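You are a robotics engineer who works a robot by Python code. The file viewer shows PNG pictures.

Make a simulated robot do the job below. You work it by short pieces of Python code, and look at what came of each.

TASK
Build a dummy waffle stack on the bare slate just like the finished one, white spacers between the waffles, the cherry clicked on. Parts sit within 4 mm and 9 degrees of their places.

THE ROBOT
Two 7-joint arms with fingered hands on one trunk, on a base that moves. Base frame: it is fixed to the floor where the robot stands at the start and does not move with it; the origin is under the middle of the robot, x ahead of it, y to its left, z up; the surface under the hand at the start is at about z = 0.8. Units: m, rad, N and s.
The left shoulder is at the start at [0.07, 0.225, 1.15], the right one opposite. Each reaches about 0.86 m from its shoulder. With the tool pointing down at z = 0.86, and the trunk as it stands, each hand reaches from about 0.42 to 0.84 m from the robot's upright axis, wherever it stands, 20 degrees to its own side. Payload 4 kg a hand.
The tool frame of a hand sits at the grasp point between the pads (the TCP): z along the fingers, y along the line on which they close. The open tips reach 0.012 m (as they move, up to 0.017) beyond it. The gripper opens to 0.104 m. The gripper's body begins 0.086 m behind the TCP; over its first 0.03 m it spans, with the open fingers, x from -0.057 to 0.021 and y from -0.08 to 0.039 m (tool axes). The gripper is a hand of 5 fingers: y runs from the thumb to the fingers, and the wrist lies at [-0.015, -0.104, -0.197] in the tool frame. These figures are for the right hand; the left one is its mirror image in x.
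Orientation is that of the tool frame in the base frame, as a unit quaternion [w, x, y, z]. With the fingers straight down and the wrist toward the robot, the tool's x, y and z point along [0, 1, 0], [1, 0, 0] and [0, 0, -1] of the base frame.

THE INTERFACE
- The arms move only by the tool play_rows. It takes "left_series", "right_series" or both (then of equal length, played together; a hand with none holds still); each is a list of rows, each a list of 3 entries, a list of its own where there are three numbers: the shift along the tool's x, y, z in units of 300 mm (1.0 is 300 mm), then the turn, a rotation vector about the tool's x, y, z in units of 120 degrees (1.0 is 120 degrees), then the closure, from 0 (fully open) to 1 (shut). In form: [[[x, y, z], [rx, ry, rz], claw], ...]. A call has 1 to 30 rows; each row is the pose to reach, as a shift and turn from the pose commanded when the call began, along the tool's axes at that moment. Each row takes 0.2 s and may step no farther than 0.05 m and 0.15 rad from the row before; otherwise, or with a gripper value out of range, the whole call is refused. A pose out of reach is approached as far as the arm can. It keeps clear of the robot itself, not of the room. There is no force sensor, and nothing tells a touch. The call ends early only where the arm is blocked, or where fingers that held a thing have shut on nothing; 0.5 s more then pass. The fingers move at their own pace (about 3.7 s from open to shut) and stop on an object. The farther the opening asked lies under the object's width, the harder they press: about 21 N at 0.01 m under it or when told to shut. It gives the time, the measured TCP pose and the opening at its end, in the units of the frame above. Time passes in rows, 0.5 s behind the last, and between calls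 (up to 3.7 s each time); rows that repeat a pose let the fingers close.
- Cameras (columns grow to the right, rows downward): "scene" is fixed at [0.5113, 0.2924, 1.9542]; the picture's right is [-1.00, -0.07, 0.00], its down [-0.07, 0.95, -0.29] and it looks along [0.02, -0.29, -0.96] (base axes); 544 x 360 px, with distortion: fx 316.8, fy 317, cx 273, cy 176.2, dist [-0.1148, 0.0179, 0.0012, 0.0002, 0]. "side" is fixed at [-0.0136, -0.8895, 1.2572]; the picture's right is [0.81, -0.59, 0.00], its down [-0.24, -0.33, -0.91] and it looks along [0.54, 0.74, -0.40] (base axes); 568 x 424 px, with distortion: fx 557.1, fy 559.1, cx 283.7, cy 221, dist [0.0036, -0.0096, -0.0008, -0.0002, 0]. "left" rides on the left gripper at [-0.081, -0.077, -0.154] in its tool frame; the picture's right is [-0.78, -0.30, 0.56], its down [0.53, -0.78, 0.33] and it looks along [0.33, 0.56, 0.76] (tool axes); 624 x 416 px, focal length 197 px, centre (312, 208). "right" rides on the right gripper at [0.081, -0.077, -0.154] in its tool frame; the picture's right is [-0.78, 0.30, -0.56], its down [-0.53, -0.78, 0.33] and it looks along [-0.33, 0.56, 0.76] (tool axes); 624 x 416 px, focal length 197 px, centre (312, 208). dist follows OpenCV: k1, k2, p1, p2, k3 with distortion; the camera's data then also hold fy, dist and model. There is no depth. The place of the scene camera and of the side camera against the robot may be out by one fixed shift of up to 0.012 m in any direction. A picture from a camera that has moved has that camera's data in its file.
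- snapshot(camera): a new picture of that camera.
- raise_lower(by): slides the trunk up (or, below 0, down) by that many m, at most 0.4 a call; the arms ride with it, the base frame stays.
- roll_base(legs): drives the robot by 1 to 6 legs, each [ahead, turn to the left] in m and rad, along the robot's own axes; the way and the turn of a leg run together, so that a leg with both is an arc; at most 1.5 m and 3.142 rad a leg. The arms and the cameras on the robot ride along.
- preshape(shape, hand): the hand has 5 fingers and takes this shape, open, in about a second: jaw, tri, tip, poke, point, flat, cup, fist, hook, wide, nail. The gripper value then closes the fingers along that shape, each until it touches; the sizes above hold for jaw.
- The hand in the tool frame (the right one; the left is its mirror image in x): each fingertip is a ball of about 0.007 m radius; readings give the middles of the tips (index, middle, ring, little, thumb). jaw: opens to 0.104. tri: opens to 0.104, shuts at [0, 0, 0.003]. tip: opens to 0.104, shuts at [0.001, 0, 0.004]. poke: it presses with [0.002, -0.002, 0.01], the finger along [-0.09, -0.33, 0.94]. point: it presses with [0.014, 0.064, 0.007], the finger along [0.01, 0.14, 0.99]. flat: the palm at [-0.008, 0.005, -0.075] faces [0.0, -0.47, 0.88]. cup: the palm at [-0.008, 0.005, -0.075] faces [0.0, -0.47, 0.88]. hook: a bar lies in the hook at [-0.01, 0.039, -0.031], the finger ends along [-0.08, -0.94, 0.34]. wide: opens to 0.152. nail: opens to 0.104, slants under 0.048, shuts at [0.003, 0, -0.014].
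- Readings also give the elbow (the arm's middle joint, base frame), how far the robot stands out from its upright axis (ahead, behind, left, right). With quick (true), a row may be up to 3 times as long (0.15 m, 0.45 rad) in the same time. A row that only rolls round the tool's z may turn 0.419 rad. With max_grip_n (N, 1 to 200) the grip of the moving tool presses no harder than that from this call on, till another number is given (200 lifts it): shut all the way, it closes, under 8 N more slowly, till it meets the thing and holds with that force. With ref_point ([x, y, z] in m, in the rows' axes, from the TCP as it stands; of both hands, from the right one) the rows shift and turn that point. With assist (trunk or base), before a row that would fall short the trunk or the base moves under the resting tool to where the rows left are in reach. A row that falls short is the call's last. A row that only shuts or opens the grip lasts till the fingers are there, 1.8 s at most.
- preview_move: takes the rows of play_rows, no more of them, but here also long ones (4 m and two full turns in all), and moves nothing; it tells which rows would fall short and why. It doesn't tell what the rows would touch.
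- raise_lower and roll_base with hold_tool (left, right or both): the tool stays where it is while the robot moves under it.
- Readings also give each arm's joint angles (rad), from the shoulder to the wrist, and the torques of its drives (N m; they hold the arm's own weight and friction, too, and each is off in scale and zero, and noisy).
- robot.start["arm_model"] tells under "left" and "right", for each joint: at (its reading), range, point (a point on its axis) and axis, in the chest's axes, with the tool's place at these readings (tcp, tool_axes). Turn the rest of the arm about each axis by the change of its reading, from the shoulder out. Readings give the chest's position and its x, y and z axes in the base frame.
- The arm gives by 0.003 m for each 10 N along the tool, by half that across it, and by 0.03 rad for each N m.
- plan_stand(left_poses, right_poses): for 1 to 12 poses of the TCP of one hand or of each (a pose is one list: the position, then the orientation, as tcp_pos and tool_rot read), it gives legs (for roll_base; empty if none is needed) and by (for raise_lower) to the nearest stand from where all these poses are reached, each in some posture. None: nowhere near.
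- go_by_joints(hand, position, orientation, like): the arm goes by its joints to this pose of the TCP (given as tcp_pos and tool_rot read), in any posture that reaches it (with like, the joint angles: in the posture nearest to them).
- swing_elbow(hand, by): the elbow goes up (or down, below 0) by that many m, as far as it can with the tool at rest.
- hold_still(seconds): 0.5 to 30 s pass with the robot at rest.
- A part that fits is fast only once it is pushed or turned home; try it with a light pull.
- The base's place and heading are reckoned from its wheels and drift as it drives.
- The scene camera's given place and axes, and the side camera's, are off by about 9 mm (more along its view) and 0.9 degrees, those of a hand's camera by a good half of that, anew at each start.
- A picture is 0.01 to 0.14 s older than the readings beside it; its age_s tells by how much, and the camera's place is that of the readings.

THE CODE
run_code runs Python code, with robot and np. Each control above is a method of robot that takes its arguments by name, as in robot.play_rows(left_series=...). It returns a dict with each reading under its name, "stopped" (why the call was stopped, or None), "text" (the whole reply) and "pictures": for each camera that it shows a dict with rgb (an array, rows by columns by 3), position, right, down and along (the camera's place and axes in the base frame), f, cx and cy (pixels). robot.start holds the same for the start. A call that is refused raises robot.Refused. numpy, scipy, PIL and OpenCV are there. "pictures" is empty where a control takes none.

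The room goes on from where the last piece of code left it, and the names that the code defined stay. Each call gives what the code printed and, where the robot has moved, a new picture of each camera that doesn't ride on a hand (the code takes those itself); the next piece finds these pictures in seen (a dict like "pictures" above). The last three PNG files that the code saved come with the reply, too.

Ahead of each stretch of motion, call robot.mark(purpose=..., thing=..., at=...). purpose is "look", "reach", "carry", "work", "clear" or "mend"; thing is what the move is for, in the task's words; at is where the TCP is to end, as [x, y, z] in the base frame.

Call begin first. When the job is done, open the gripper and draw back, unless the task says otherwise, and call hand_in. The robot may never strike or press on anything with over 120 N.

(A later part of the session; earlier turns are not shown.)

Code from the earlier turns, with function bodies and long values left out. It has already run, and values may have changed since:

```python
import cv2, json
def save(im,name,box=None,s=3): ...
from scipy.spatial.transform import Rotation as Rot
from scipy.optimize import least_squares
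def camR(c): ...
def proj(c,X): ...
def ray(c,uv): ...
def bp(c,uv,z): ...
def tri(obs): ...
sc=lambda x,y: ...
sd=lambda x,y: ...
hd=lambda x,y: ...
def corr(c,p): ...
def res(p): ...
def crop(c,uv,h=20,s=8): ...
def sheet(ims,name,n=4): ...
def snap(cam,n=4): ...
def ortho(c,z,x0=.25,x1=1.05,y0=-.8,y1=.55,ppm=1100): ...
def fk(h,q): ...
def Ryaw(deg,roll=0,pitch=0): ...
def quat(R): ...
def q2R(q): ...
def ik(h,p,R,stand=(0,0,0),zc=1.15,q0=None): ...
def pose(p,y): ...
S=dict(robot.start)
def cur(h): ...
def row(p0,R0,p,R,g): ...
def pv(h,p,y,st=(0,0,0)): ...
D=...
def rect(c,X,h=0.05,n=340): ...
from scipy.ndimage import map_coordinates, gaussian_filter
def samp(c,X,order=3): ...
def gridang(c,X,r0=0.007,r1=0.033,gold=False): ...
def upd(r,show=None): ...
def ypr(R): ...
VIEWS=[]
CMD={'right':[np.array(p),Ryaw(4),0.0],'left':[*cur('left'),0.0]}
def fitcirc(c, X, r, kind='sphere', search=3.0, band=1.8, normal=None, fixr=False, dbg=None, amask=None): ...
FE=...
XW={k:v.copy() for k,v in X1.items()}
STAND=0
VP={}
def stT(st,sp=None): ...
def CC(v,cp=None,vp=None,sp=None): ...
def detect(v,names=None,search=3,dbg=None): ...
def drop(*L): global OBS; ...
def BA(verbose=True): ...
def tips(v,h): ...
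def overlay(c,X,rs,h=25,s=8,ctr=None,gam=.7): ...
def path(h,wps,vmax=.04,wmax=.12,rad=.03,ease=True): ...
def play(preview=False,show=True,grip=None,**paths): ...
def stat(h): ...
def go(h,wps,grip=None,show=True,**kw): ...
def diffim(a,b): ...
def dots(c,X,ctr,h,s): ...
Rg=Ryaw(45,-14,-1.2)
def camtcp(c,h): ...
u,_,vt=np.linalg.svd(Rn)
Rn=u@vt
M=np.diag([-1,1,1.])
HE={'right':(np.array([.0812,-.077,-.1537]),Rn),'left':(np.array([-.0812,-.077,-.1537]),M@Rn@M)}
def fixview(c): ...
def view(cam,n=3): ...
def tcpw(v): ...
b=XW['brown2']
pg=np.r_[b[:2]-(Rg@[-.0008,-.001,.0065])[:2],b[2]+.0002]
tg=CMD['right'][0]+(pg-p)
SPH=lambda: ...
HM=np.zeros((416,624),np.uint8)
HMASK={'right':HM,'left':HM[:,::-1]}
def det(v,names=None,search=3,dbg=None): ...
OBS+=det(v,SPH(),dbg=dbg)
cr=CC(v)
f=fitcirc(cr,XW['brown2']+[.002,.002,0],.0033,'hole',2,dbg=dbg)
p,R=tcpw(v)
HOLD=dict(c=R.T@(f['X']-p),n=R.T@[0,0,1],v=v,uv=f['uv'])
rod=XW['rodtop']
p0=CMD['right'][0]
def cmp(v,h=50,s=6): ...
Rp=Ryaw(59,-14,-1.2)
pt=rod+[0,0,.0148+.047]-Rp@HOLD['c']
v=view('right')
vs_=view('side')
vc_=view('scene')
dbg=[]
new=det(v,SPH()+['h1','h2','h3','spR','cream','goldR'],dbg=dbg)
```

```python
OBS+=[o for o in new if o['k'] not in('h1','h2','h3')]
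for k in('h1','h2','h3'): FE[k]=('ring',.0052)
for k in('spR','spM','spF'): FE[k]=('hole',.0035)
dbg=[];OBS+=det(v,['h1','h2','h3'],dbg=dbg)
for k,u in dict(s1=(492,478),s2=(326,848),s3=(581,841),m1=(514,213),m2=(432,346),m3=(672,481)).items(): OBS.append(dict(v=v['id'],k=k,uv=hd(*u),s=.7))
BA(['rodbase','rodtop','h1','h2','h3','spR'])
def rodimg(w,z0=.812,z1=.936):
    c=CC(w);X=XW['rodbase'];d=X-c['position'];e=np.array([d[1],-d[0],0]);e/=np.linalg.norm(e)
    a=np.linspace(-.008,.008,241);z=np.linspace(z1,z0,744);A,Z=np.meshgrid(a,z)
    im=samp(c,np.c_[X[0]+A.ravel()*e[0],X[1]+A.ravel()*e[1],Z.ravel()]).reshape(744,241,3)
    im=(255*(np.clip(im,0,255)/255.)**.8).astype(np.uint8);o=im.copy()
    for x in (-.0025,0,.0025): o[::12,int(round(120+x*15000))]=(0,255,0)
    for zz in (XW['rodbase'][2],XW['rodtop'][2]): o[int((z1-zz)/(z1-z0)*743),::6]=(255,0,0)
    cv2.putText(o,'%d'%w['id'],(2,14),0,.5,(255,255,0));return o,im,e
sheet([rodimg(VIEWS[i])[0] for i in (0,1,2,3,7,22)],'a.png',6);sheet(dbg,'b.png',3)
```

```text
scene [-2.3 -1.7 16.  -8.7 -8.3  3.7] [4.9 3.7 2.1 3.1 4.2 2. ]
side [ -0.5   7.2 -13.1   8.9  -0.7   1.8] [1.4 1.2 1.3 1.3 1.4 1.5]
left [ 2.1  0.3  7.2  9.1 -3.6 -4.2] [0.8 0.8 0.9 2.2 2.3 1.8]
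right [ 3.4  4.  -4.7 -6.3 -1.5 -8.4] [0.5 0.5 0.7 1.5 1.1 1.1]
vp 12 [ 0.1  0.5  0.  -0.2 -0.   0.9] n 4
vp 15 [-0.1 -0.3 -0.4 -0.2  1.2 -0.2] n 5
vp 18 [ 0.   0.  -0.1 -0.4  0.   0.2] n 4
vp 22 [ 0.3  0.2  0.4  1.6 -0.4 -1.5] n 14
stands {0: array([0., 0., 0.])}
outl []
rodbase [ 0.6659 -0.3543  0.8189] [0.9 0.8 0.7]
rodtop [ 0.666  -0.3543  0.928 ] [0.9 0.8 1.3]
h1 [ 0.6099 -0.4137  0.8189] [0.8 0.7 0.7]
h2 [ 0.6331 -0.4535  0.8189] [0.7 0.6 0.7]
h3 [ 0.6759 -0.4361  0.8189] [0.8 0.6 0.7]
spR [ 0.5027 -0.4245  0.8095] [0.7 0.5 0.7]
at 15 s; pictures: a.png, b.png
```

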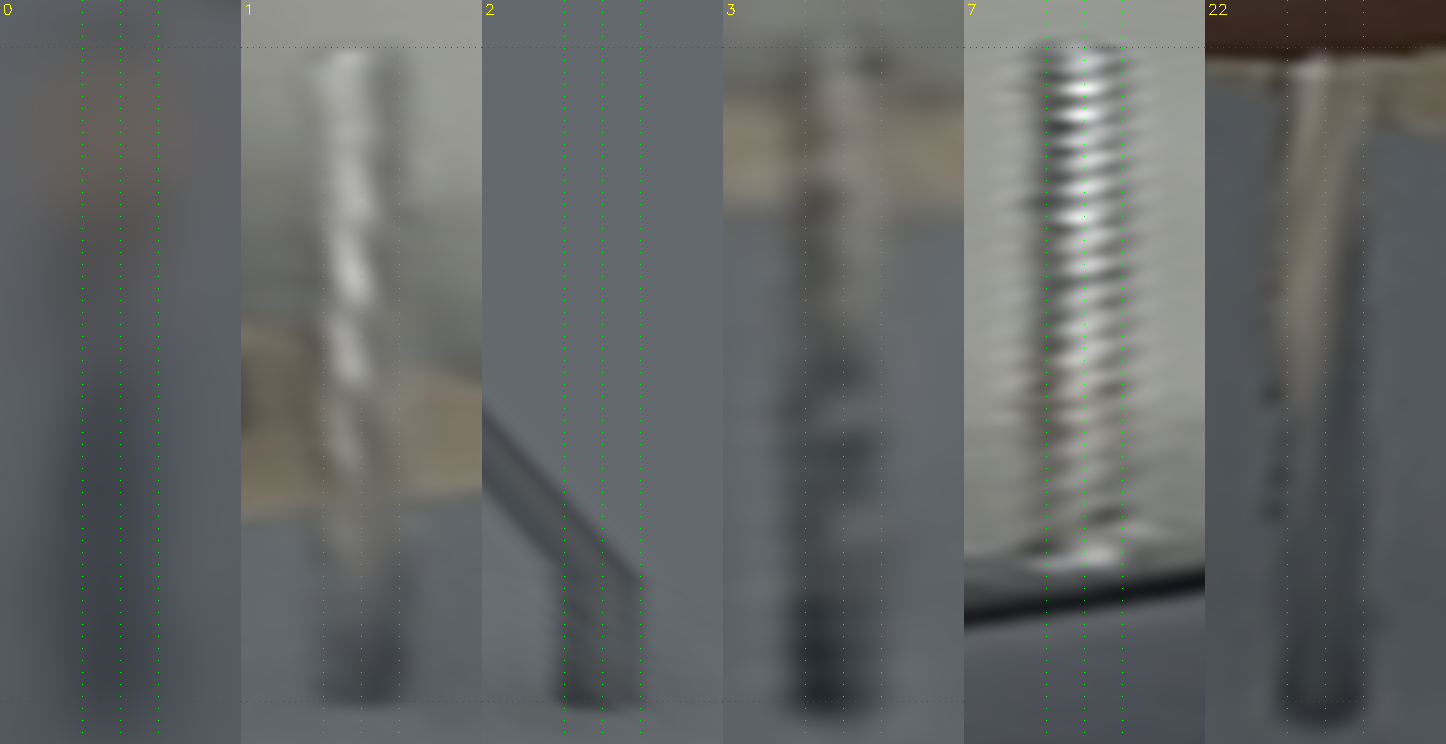

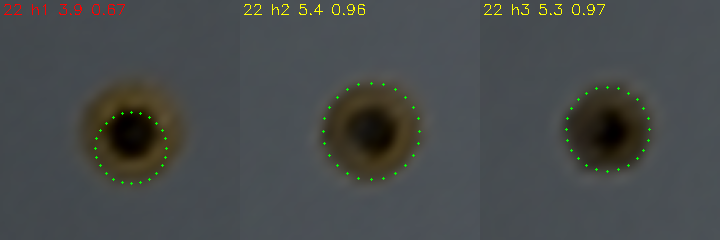

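```python
def rodobs(i,key,off,s):
    w=VIEWS[i];c=CC(w);e=rodimg(w)[2];X=XW[key]+e*off*1e-3;u=proj(c,[X,X+[0,0,.001]]);t=u[1]-u[0];t/=np.linalg.norm(t)
    OBS.append(dict(v=i,k=key,uv=u[0],s=s,n=np.array([-t[1],t[0]])))
for a in [(1,'rodbase',.05,.15),(1,'rodtop',.05,.15),(2,'rodbase',.03,.2),(3,'rodbase',-.87,.3),(7,'rodtop',-.13,.2),(22,'rodbase',-.07,.15),(22,'rodtop',-.35,.25)]: rodobs(*a)
for o in OBS:
    if o['k'].startswith('rod') and 'n' not in o: o['s']=1.0
def prof(R,T,f): return np.array([(R-f+f*np.sin(a),-f+f*np.cos(a)) for a in np.linspace(0,np.pi/2,5)]+[(R-f+f*np.sin(a),-T+f+f*np.cos(a)) for a in np.linspace(np.pi/2,np.pi,5)])
def discpts(X,n,pr):
    e1=np.cross(n,[1,0,0]);e1/=np.linalg.norm(e1);e2=np.cross(n,e1);t=np.linspace(0,2*np.pi,120,endpoint=False)[:,None];u=np.cos(t)*e1+np.sin(t)*e2
    return np.concatenate([X+r*u+h*n for r,h in pr])
def edges(c,uv,band=2.,step=1.):
    H=uv[cv2.convexHull(uv.astype(np.float32),returnPoints=False)[:,0]];H=np.vstack([H,H[:1]]);s=np.r_[0,np.cumsum(np.linalg.norm(np.diff(H,axis=0),axis=1))]
    u=np.arange(0,s[-1],step);I=lambda u:np.stack([np.interp(u%s[-1],s,H[:,k]) for k in(0,1)],1);p=I(u);t=I(u+.7)-I(u-.7);n=np.c_[t[:,1],-t[:,0]];n/=np.linalg.norm(n,axis=1,keepdims=True)
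    n*=np.sign(((p-p.mean(0))*n).sum(1))[:,None]
    d=np.linspace(-band-1,band+1,61);q=p[:,None]+d[None,:,None]*n[:,None];im=c['rgb'].astype(float)
    val=np.stack([map_coordinates(im[...,k],[q[...,1],q[...,0]],order=3,mode='nearest') for k in range(3)],-1)
    g=np.linalg.norm(np.gradient(val,d,axis=1),axis=-1);k=(g*np.exp(-.5*(d/band)**2)*(abs(d)<=band)).argmax(1);gm=g[np.arange(len(k)),k]
    w=np.maximum(g-.5*gm[:,None],0)*(abs(d[None]-d[k][:,None])<1);de=(w*d).sum(1)/(w.sum(1)+1e-9)
    return p+de[:,None]*n,n,gm,val[:,0],val[:,-1]
def fitdisc(vs,X,n,shape,holes=(),free=(),zs=None,ts=.05,col=None,dbg=None,band=2):
    cs=[CC(w) for w in vs];X0_=np.array(X,float);p=np.r_[X,n[0]/n[2],n[1]/n[2],shape];p0=p.copy()
    N=lambda p:np.r_[p[3:5],1]/np.linalg.norm(np.r_[p[3:5],1]);PT=lambda p:discpts(p[:3],N(p),prof(*p[5:]))
    for it in range(3):
        E=[]
        for c in cs:
            e,nn,g,ci,co=edges(c,proj(c,PT(p)),band if it==0 else 1.3);m=g>12
            if col is not None: m&=col(ci)&~col(co)
            E.append((e[m],nn[m]))
        def f(p):
            P_=PT(p);r=[((e*nn).sum(1)-(proj(c,P_)@nn.T).max(0))/.4 for c,(e,nn) in zip(cs,E)]
            r+=[np.repeat((proj(CC(w),p[:3])[0]-u)/.4,15) for w,u in holes]
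            return np.concatenate(r)
        def F(p):
            r=f(p);r=np.sign(r)*np.sqrt(np.log1p(r*r))*.5
            return np.r_[r,(p[:3]-p0[:3])/[.02,.02,zs or .02],(p[3:5]-p0[3:5])/ts,(p[5:]-p0[5:])/np.array([.003 if i in free else 1e-6 for i in range(3)])]
        s=least_squares(F,p,x_scale=[1e-3]*3+[.02]*2+[1e-3]*3);p=s.x
    sg=np.sqrt(np.diag(np.linalg.inv(s.jac.T@s.jac)))
    if dbg is not None:
        for c,(e,nn) in zip(cs,E):
            uv=proj(c,PT(p));uv0=np.round((uv.max(0)+uv.min(0))/2);h=[a for a in(15,20,25,30,50,60,75,100) if a>np.ptp(uv,axis=0).max()/2+3][0];sc_=300//h;im=(255*(crop(c,uv0,h,sc_)/255.)**.7).astype(np.uint8)
            cv2.polylines(im,[cv2.convexHull(((uv-uv0+h+.5)*sc_).astype(np.int32))],True,(0,255,0),1)
            for q in e: cv2.circle(im,tuple(int(a) for a in (q-uv0+h+.5)*sc_),1,(255,0,0),-1)
            dbg.append(im)
    return dict(X=p[:3],n=N(p),shape=p[5:],sg=(sg*1e3).round(2))
BA(['rodbase','rodtop'])
brn=lambda c:(c[:,0]>1.18*c[:,1])&(c[:,0]<90)
up=np.array([0,0,1.]);dbg=[]
hs=[(VIEWS[o['v']],o['uv']) for o in OBS if o['k']=='brown2']
d=fitdisc([VIEWS[12],VIEWS[13],VIEWS[15]],XW['brown2'],up,[.038,.015,.003],hs,free=(0,1,2),ts=1e-4,col=brn,dbg=dbg);print(d);WSH=d['shape']
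p,R=tcpw(v);Xh=p+R@HOLD['c'];f=fitcirc(CC(v),Xh,.0034,'hole',1);print('pred',Xh,f['X'],f['uv'],HOLD['uv'])
d=fitdisc([v,vs_,vc_],Xh,R@HOLD['n'],WSH,[(v,f['uv'])],col=brn,dbg=dbg);print(d,R@HOLD['n'])
sheet(dbg,'a.png',3)
```

```text
scene [-2.4 -1.7 16.1 -8.7 -8.2  3.5] [4.9 3.7 2.1 3.1 4.2 2. ]
side [ -0.4   7.2 -12.8   9.1  -0.9   1.6] [1.4 1.2 1.3 1.2 1.3 1.4]
left [ 2.2  0.3  7.1  9.  -3.9 -4.4] [0.7 0.8 0.8 2.2 2.2 1.8]
right [ 3.4  4.  -4.7 -6.  -1.6 -8.4] [0.5 0.5 0.7 1.5 1.1 1.1]
vp 12 [ 0.1  0.5  0.  -0.2 -0.   1. ] n 4
vp 15 [-0.1 -0.3 -0.4 -0.2  1.2 -0.2] n 5
vp 18 [ 0.   0.  -0.1 -0.4  0.   0.2] n 4
vp 22 [ 0.3  0.2  0.4  1.8 -0.4 -1.5] n 16
stands {0: array([0., 0., 0.])}
outl []
rodbase [ 0.666  -0.3541  0.8189] [0.6 0.5 0.7]
rodtop [ 0.666  -0.3541  0.9281] [0.6 0.5 1.7]
{'X': array([ 0.4012, -0.2088,  0.816 ]), 'n': array([-0., -0.,  1.]), 'shape': array([0.0386, 0.0141, 0.0028]), 'sg': array([0.13, 0.09, 0.21, 0.1 , 0.1 , 0.15, 0.43, 0.5 ])}
pred [ 0.6666 -0.352   0.9889] [ 0.6666 -0.352   0.9889] [311.9753 238.0548] [312.2572 238.1077]
{'X': array([ 0.6666, -0.3519,  0.9888]), 'n': array([-0.0032, -0.0092,  1.    ]), 'shape': array([0.0386, 0.0141, 0.0028]), 'sg': array([0.2 , 0.12, 0.21, 5.1 , 6.33, 0.  , 0.  , 0.  ])} [-0.002  -0.0006  1.    ]
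at 15 s; pictures: a.png
```

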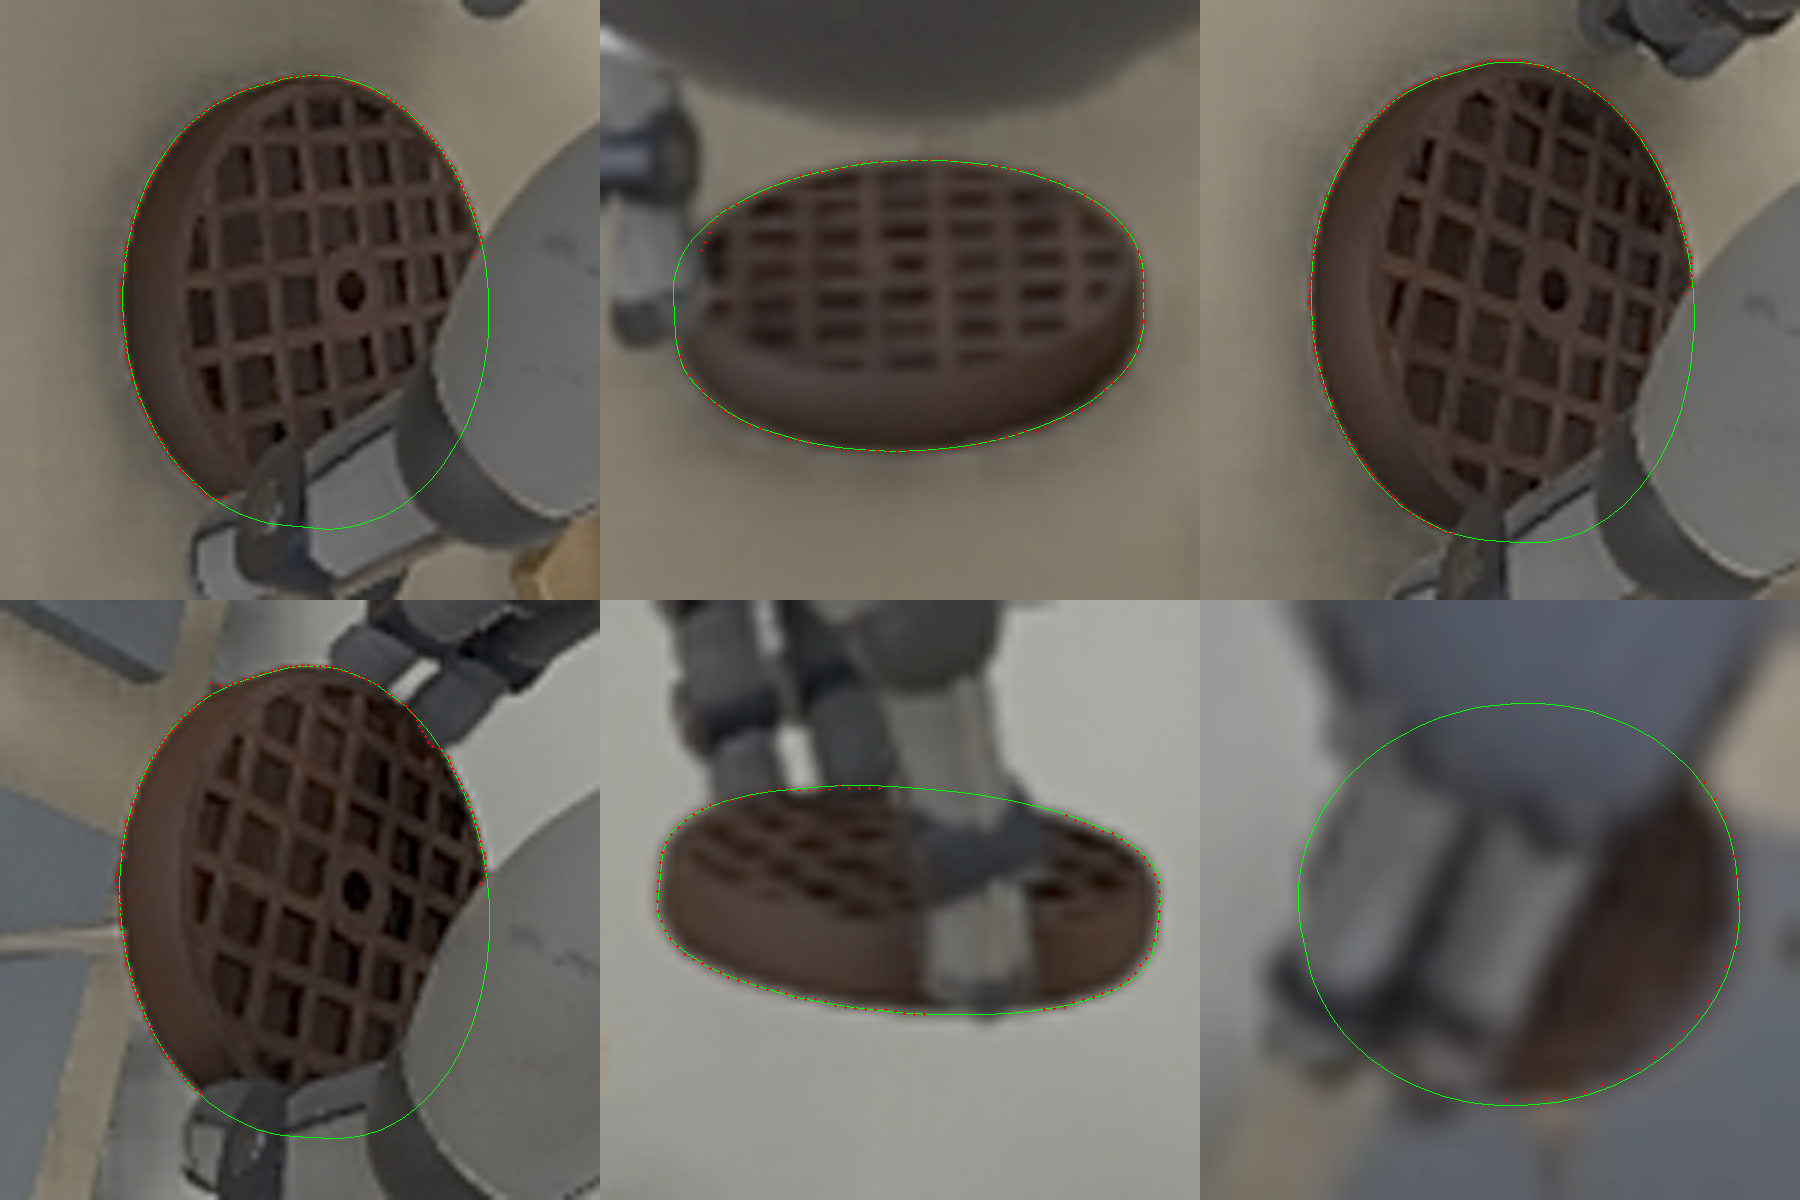

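```python
def w2o(X):
    Rs,ts=stT(STAND);return Rs.T@(np.array(X)-ts)
def wd(d): return stT(STAND)[0].T@np.array(d)
def measure(h,col,shape,hr=.0034,extra=('h2','h3'),useside=True,name='a.png'):
    global v,vs_,D
    v=view(h);vs_=view('side');d1=[];OBS.extend(det(v,SPH()+list(extra),dbg=d1));BA(False)
    p,R=tcpw(v);Xh=p+R@HOLD['c'];n=R@HOLD['n'];f=fitcirc(CC(v),Xh,hr,'hole',1.5,normal=-n,dbg=d1);dbg=[]
    D=fitdisc([v,vs_] if useside else [v],Xh,n,shape,[(v,f['uv'])],col=col,dbg=dbg,zs=None if useside else .0005)
    rod=XW['rodtop'];D['B']=D['X']-D['n']*shape[1];D['Bh']=f['X']-n*shape[1]
    print('n lm',sum(o['v']==v['id'] for o in OBS),'tcp-cmd',((w2o(p)-CMD[h][0])*1e3).round(1),'hole shift px',(f['uv']-HOLD['uv']).round(2))
    print('bottom-rodtop: hand',((D['Bh']-rod)*1e3).round(2),'both',((D['B']-rod)*1e3).round(2),'tilt',np.degrees(D['n'][:2]).round(1),'sg',D['sg'][:3])
    r_=rodimg(v)[0];pad=np.zeros((600,600,3),np.uint8);pad[:,:241]=cv2.resize(r_,(241,600),interpolation=cv2.INTER_AREA);pad[:240,300:540]=d1[-1]
    sheet(dbg+[pad],name,3);return D
def nudge(h,d,R=None,g=None,**kw): return go(h,[(CMD[h][0]+wd(d),R,g)],**kw)
rod=XW['rodtop'];B=d['X']-d['n']*WSH[1]
nudge('right',rod+[0,0,.004]-B,vmax=.015)
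D=measure('right',brn,WSH,extra=('h2','h3','spR'))
```

```text
["right joints allow a turn about the tool's z of: [3.665, -1.047]"]
t 16.7 right [ 0.662  -0.3559  0.9456] err [ 0.4  0.1 -1.1] ypr [ 59.28  -1.28 -14.19] open 0.0712 
   q [1.422, 0.969, -1.36, 1.218, 1.829, -1.009, -0.976] tq [16.85, -0.18, 6.73, 0.92, 0.64, 0.77, 0.05] chest 1.1503 
   tips [[0.0092, 0.0435, 0.0058], [-0.0094, 0.0433, 0.0039], [0.0002, -0.0406, 0.0034]]
n lm 7 tcp-cmd [ 0.4  0.2 -1.3] hole shift px [0.03 0.11]
bottom-rodtop: hand [ 1.   -1.55  3.57] both [ 0.86 -1.67  3.86] tilt [-1.1  0.7] sg [0.22 0.13 0.23]
at 17 s; pictures: scene, side, a.png
```

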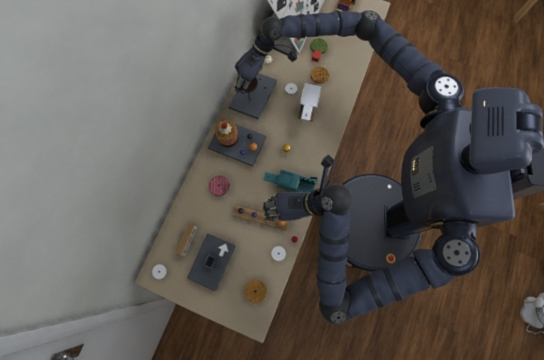

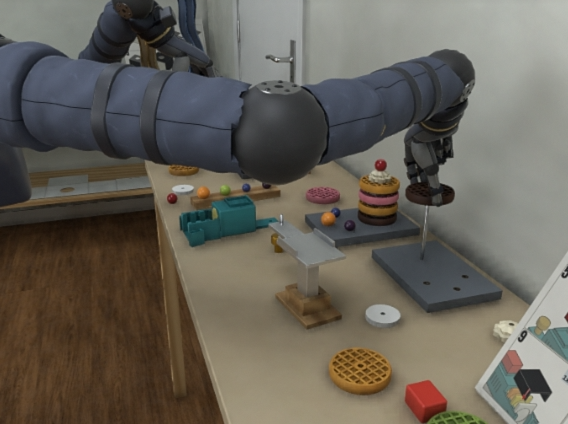

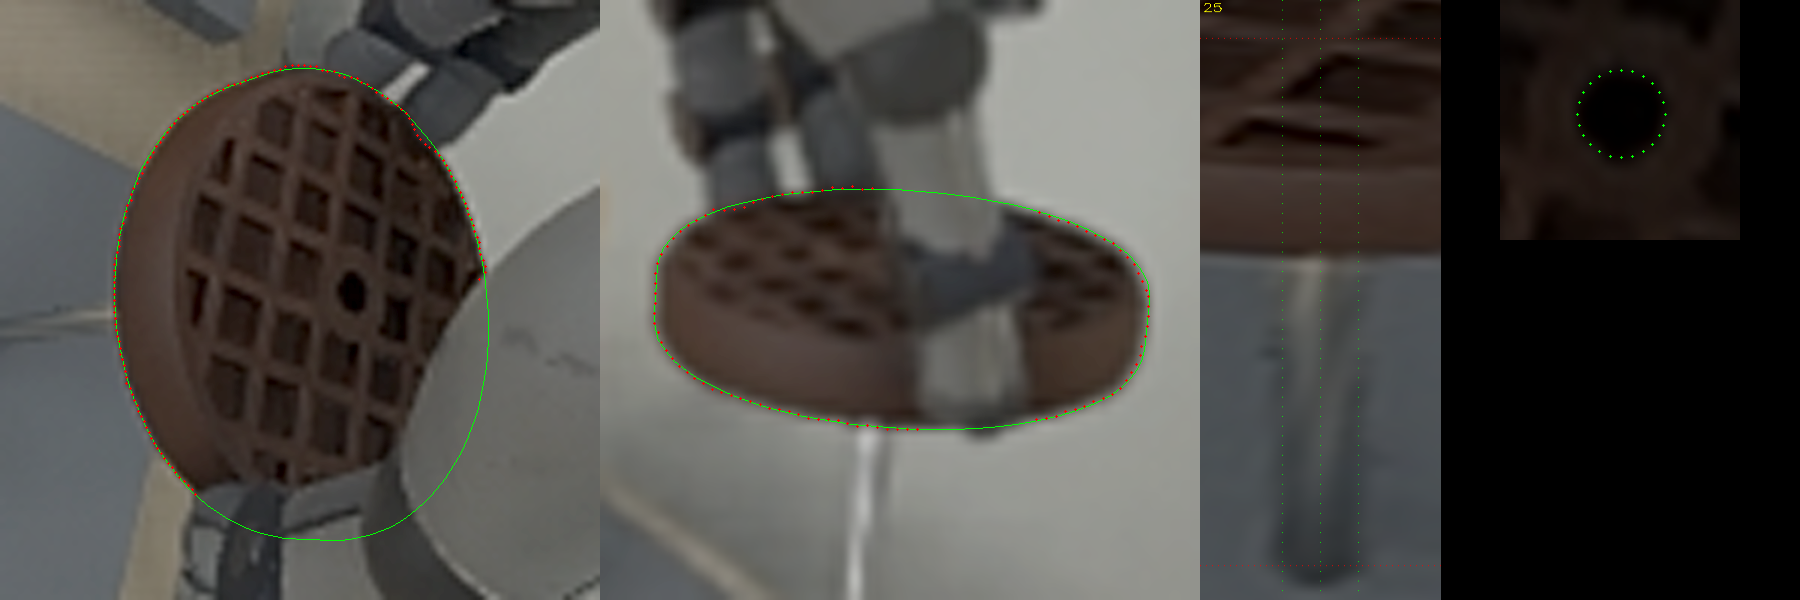

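```python
e=(D['B']+D['Bh'])/2-XW['rodtop']
nudge('right',[-e[0],-e[1],-.002])
D=measure('right',brn,WSH,extra=('h2','h3','spR'))
```

```text
["right joints allow a turn about the tool's z of: [3.84, -1.047]"]
t 17.3 right [ 0.6606 -0.3538  0.9433] err [-0.1  0.6 -1.4] ypr [ 59.28  -1.28 -14.19] open 0.0712 
   q [1.419, 0.97, -1.361, 1.227, 1.826, -1.004, -0.969] tq [17.41, 0.77, 6.49, 1.26, 0.53, 0.7, 0.1] chest 1.1503 
   tips [[0.0092, 0.0435, 0.0058], [-0.0094, 0.0433, 0.0039], [0.0002, -0.0406, 0.0034]]
n lm 7 tcp-cmd [ 0.4  0.  -1.5] hole shift px [0.05 0.11]
bottom-rodtop: hand [-0.02 -0.23  1.23] both [ 0.32 -0.27  1.06] tilt [-1.4  0.7] sg [0.22 0.13 0.23]
at 17 s; pictures: scene, side, a.png
```

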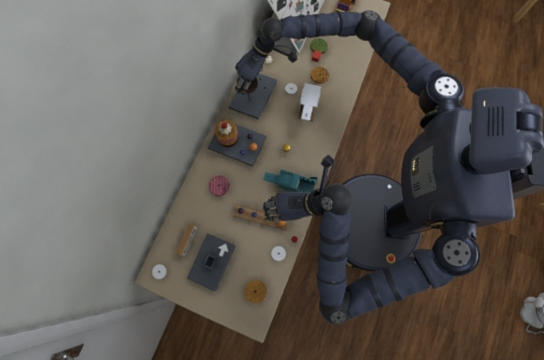

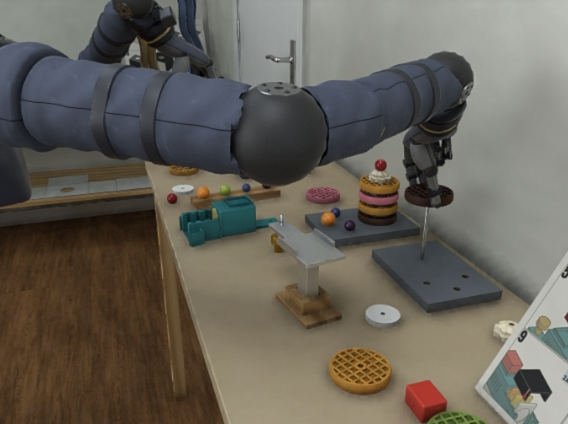

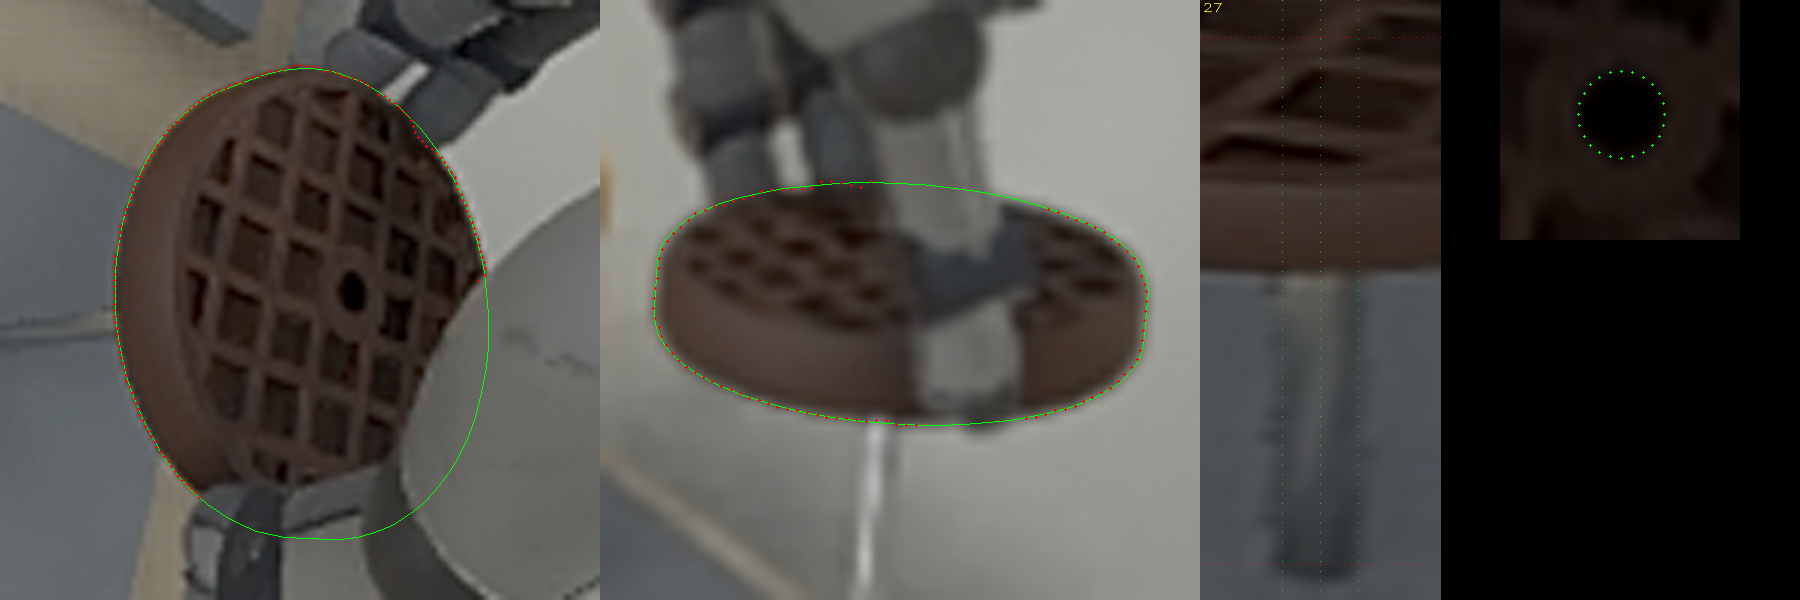

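```python
e=(D['B']+D['Bh'])/2-XW['rodtop']
nudge('right',[-e[0],-e[1],-.006],vmax=.003)
D=measure('right',brn,WSH,extra=('h2','h3','spR'))
```

```text
["right joints allow a turn about the tool's z of: [3.84, -1.047]"]
t 19.1 right [ 0.6609 -0.354   0.9389] err [0.3 0.1 0.2] ypr [ 59.17  -1.22 -14.33] open 0.0704 
   q [1.407, 0.974, -1.36, 1.232, 1.826, -0.993, -0.972] tq [16.83, 1.2, 6.36, 1.49, 0.61, 0.21, 0.16] chest 1.1503 
   tips [[0.0092, 0.0435, 0.0058], [-0.0088, 0.0453, 0.0037], [0.0002, -0.0406, 0.0034]]
n lm 7 tcp-cmd [ 0.1  0.3 -0.7] hole shift px [ 0.35 -0.03]
bottom-rodtop: hand [-0.04  0.41 -3.95] both [ 0.25  0.09 -3.76] tilt [-3.1  1.8] sg [0.22 0.13 0.23]
at 19 s; pictures: scene, side, a.png
```

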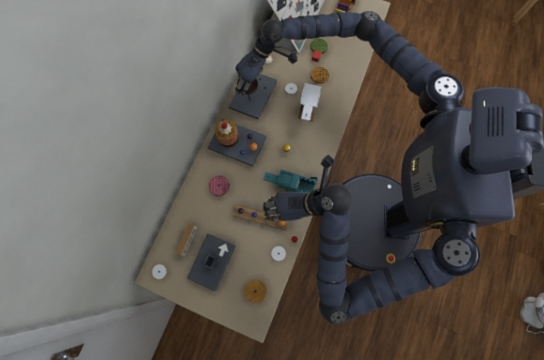

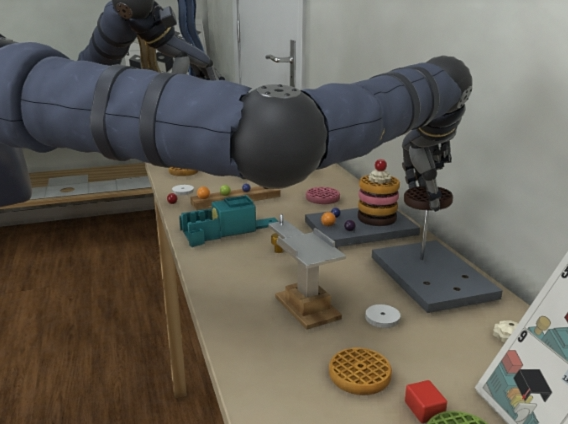

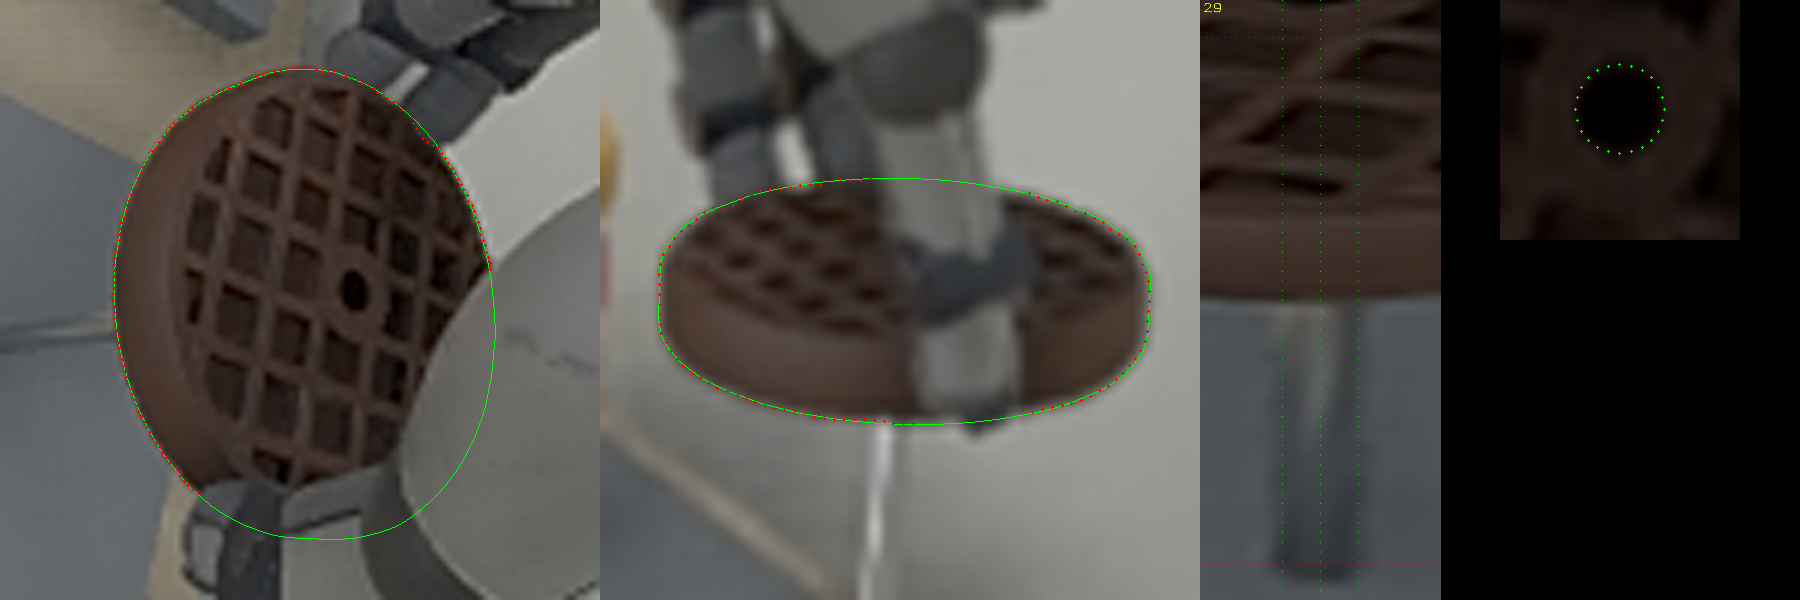

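```python
def level(h,D,dz,k=1.,kxy=1.):
    n=wd(D['n']);ax=np.cross(n,up);Rr=Rot.from_rotvec(ax*k).as_matrix();p,R=tcpw(v)
    r=wd(D['B']-p);e=(D['B']-XW['rodtop'])*kxy
    return CMD[h][0]+r-Rr@r+wd([-e[0],-e[1],dz]),Rr@CMD[h][1]
p,R=level('right',D,-.002,.9)
go('right',[(p,R,None),(p+[0,0,-.012],R,None)],vmax=.004,wmax=.03,rad=.001)
D=measure('right',brn,WSH,extra=('h2','h3','spR'))
```

```text
["right joints allow a turn about the tool's z of: [3.665, -0.873]"]
t 20.8 right [ 0.6601 -0.3534  0.9234] err [-0.9  1.2 -1.6] ypr [ 59.23  -0.98 -10.91] open 0.0714 
   q [1.396, 0.937, -1.374, 1.155, 1.878, -1.023, -1.007] tq [15.69, 0.33, 5.6, 1.98, 0.94, 0.07, 0.2] chest 1.1526 
   tips [[0.0081, 0.0442, 0.0039], [-0.0097, 0.0451, 0.0038], [0.0007, -0.0399, 0.0027]]
n lm 7 tcp-cmd [-0.2  0.8 -0.4] hole shift px [ 0.65 -0.08]
bottom-rodtop: hand [ -0.11   0.85 -17.67] both [ -0.09   0.52 -17.17] tilt [-0.1 -0.2] sg [0.21 0.13 0.24]
at 21 s; pictures: scene, side, a.png
```

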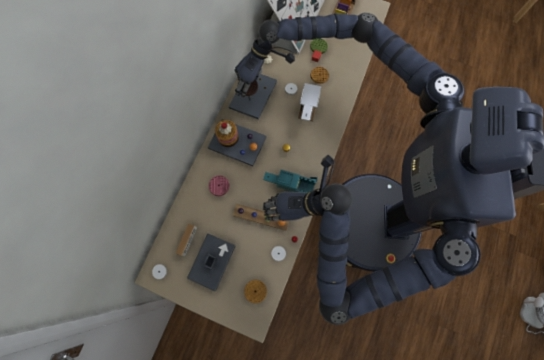

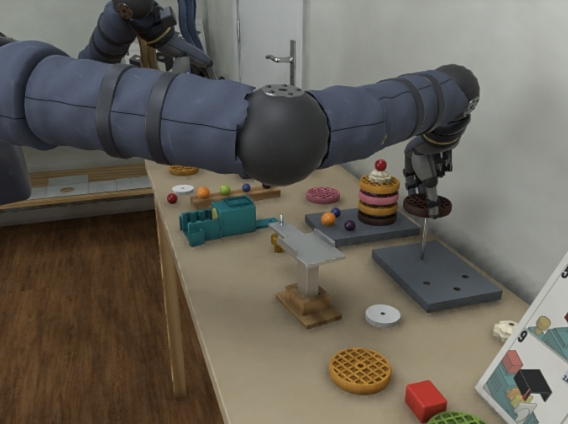

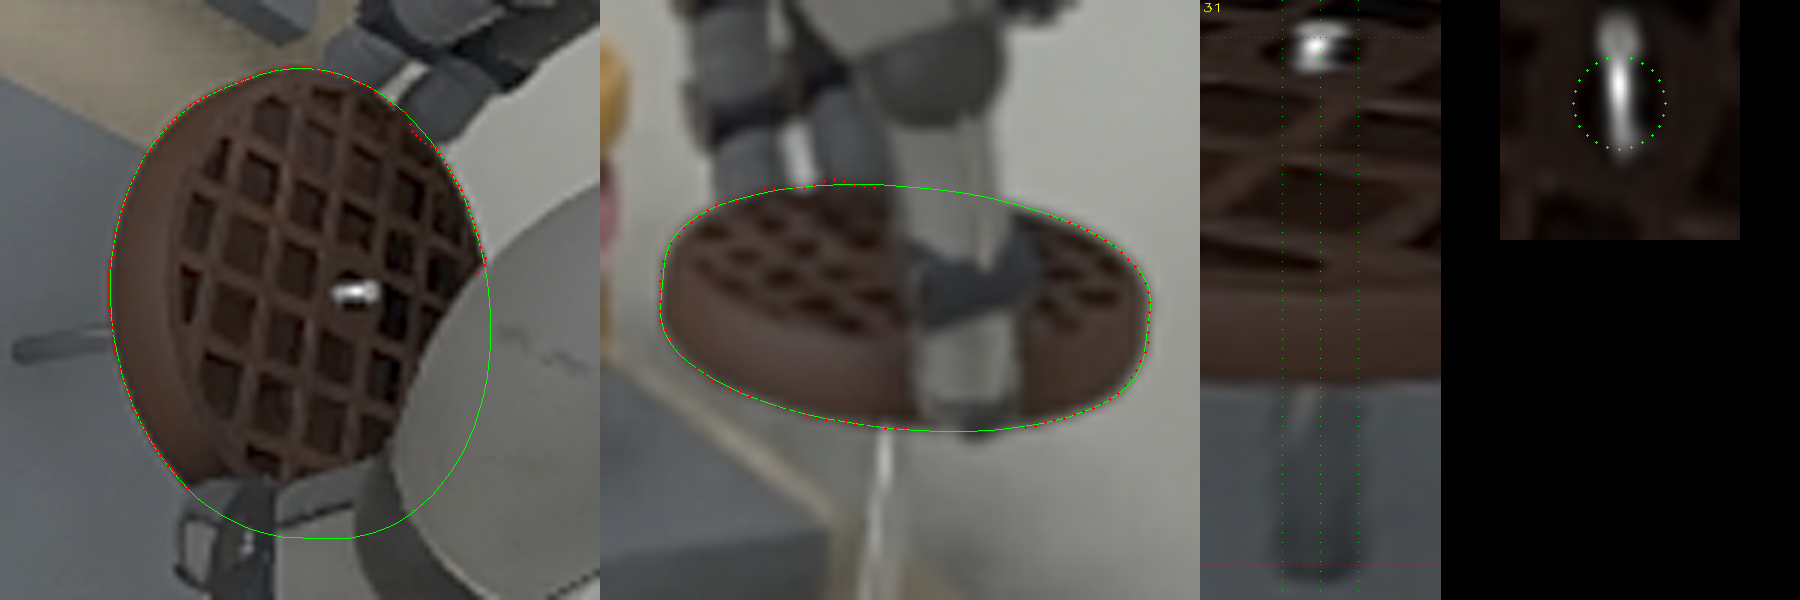

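```python
p0,R0,_=CMD['right'];c_=HOLD['c']-HOLD['n']*.007
R1=R0@Rot.from_euler('y',2.5,degrees=True).as_matrix();p1=p0+R0@c_-R1@c_
go('right',[(p1+[0,-.0003,-.025],R1,None),(p1+[0,-.0003,-.060],R1,None)],vmax=.01,wmax=.03,rad=.001)
v=view('right');vs_=view('side')
ims=[crop(v,(320,240),75,4),crop(vs_,(425,215),50,6)]
robot.mark(purpose='clear',thing='brown waffle',at=[.66,-.355,.95])
p0,R0,_=CMD['right']
play(right=[(p0,R0,.06)])
v=view('right');vs_=view('side')
sheet(ims+[crop(v,(320,240),75,4),crop(vs_,(425,225),50,6)],'a.png',2)
```

```text
["right joints allow a turn about the tool's z of: [3.491, -0.698]"]
t 22.8 right [ 0.6615 -0.3544  0.8648] err [ 0.3  0.6 -0.3] ypr [59.04 -1.27 -8.45] open 0.0709 
   q [1.279, 0.89, -1.346, 1.061, 1.913, -0.981, -1.1] tq [15.44, 2.23, 5.09, 2.0, 0.78, -0.14, 0.17] chest 1.1526 
   tips [[0.0081, 0.0442, 0.0039], [-0.0088, 0.0448, 0.0043], [-0.0012, -0.04, 0.0032]]
["right joints allow a turn about the tool's z of: [3.491, -0.698]"]
t 24.3 right [ 0.6591 -0.3549  0.8647] err [-2.1  0.1 -0.4] ypr [59.03 -1.16 -8.48] open 0.0966 
   q [1.279, 0.892, -1.346, 1.065, 1.913, -0.981, -1.098] tq [17.51, 1.53, 5.82, 1.33, 0.69, 0.52, 0.07] chest 1.1526 
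   tips [[0.0089, 0.0558, 0.0044], [-0.0085, 0.056, 0.0036], [0.0001, -0.0566, 0.0022]]
at 24 s; pictures: scene, side, a.png
```

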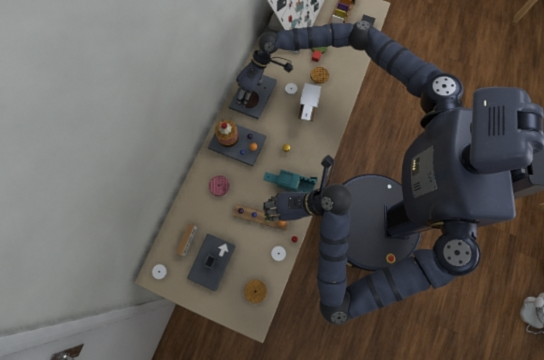

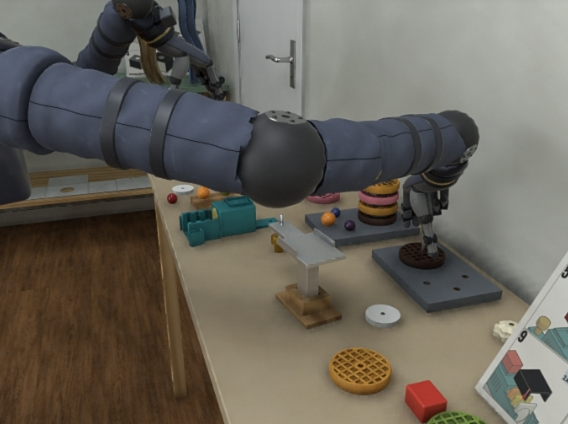

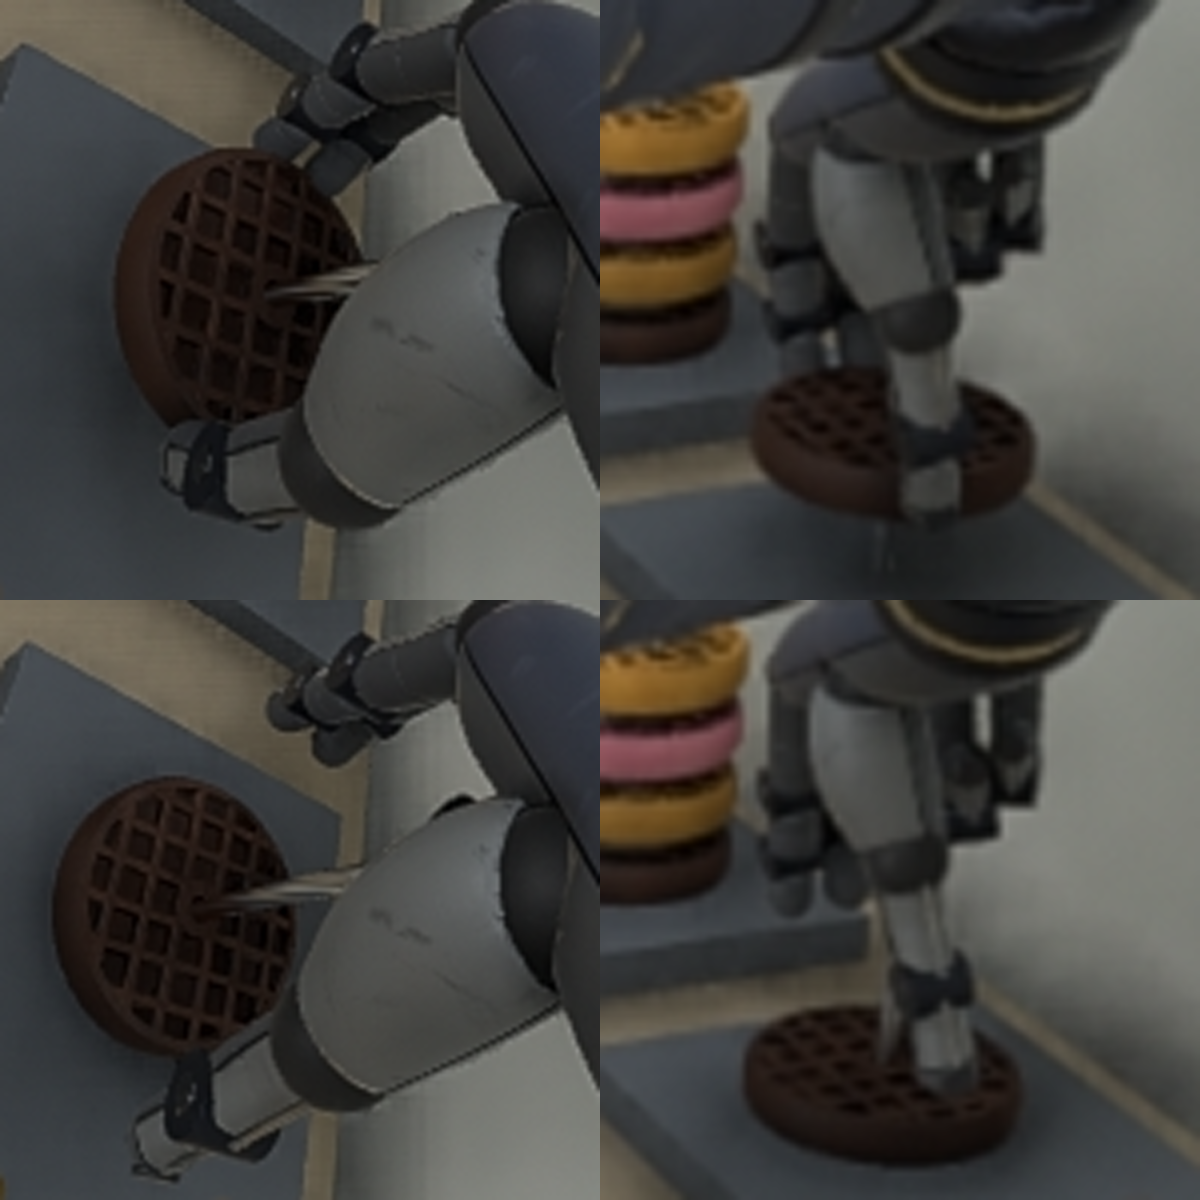

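```python
dbg=[];d=fitdisc([v,vs_],XW['rodbase']+[0,0,.014],up,WSH,col=brn,dbg=dbg);print((d['X']-XW['rodbase'])*1e3,d['n'],gridang(CC(v),d['X'],.008,.03))
s_=XW['spR'];Rg=Ryaw(35,0,-.8);p0=CMD['right'][0]
robot.mark(purpose='reach',thing='white spacer',at=[s_[0],s_[1],.8125])
go('right',[(p0+[0,0,.095],Ryaw(55,-5,-1),.2),([s_[0]+.03,s_[1]+.005,.945],Rg,.33),([s_[0],s_[1],.87],Rg,.33),([s_[0],s_[1],.826],Rg,.33)],vmax=.036,rad=.025)
v=view('right');vs_=view('side');dbg=[]
new=det(v,SPH()+['h2','h3','spR','goldR'],dbg=dbg);n2=det(vs_,['spR','h1','h2','h3'],dbg=dbg)
print([(o['k'],(o['uv']-proj(CC(vs_),XW[o['k']])[0]).round(2)) for o in n2])
sheet(dbg,'b.png',7);save(v['rgb'],'a.png',None,2)
```

```text
[ 0.6606  0.9169 13.7537] [-0.0006 -0.0068  1.    ] (np.float64(-18.0), np.float64(21.1))
["right joints allow a turn about the tool's z of: [0.175, -2.618]"]
t 27.4 right [ 0.5011 -0.4239  0.8257] err [-1.6  0.8 -0.3] ypr [35.23 -0.87 -0.19] open 0.0728 
   q [1.14, 1.428, -1.48, 1.653, 1.857, -0.648, -0.611] tq [9.29, 4.0, 6.4, 0.71, 0.54, 0.68, 0.02] chest 1.1512 
   tips [[0.0092, 0.0425, 0.0044], [-0.0089, 0.0424, 0.0038], [-0.0004, -0.0437, 0.0044]]
[('h1', array([-0.03, -0.04])), ('h2', array([-0.08, -0.19])), ('h3', array([-0.05, -0.22]))]
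at 27 s; pictures: scene, side, b.png, a.png
```

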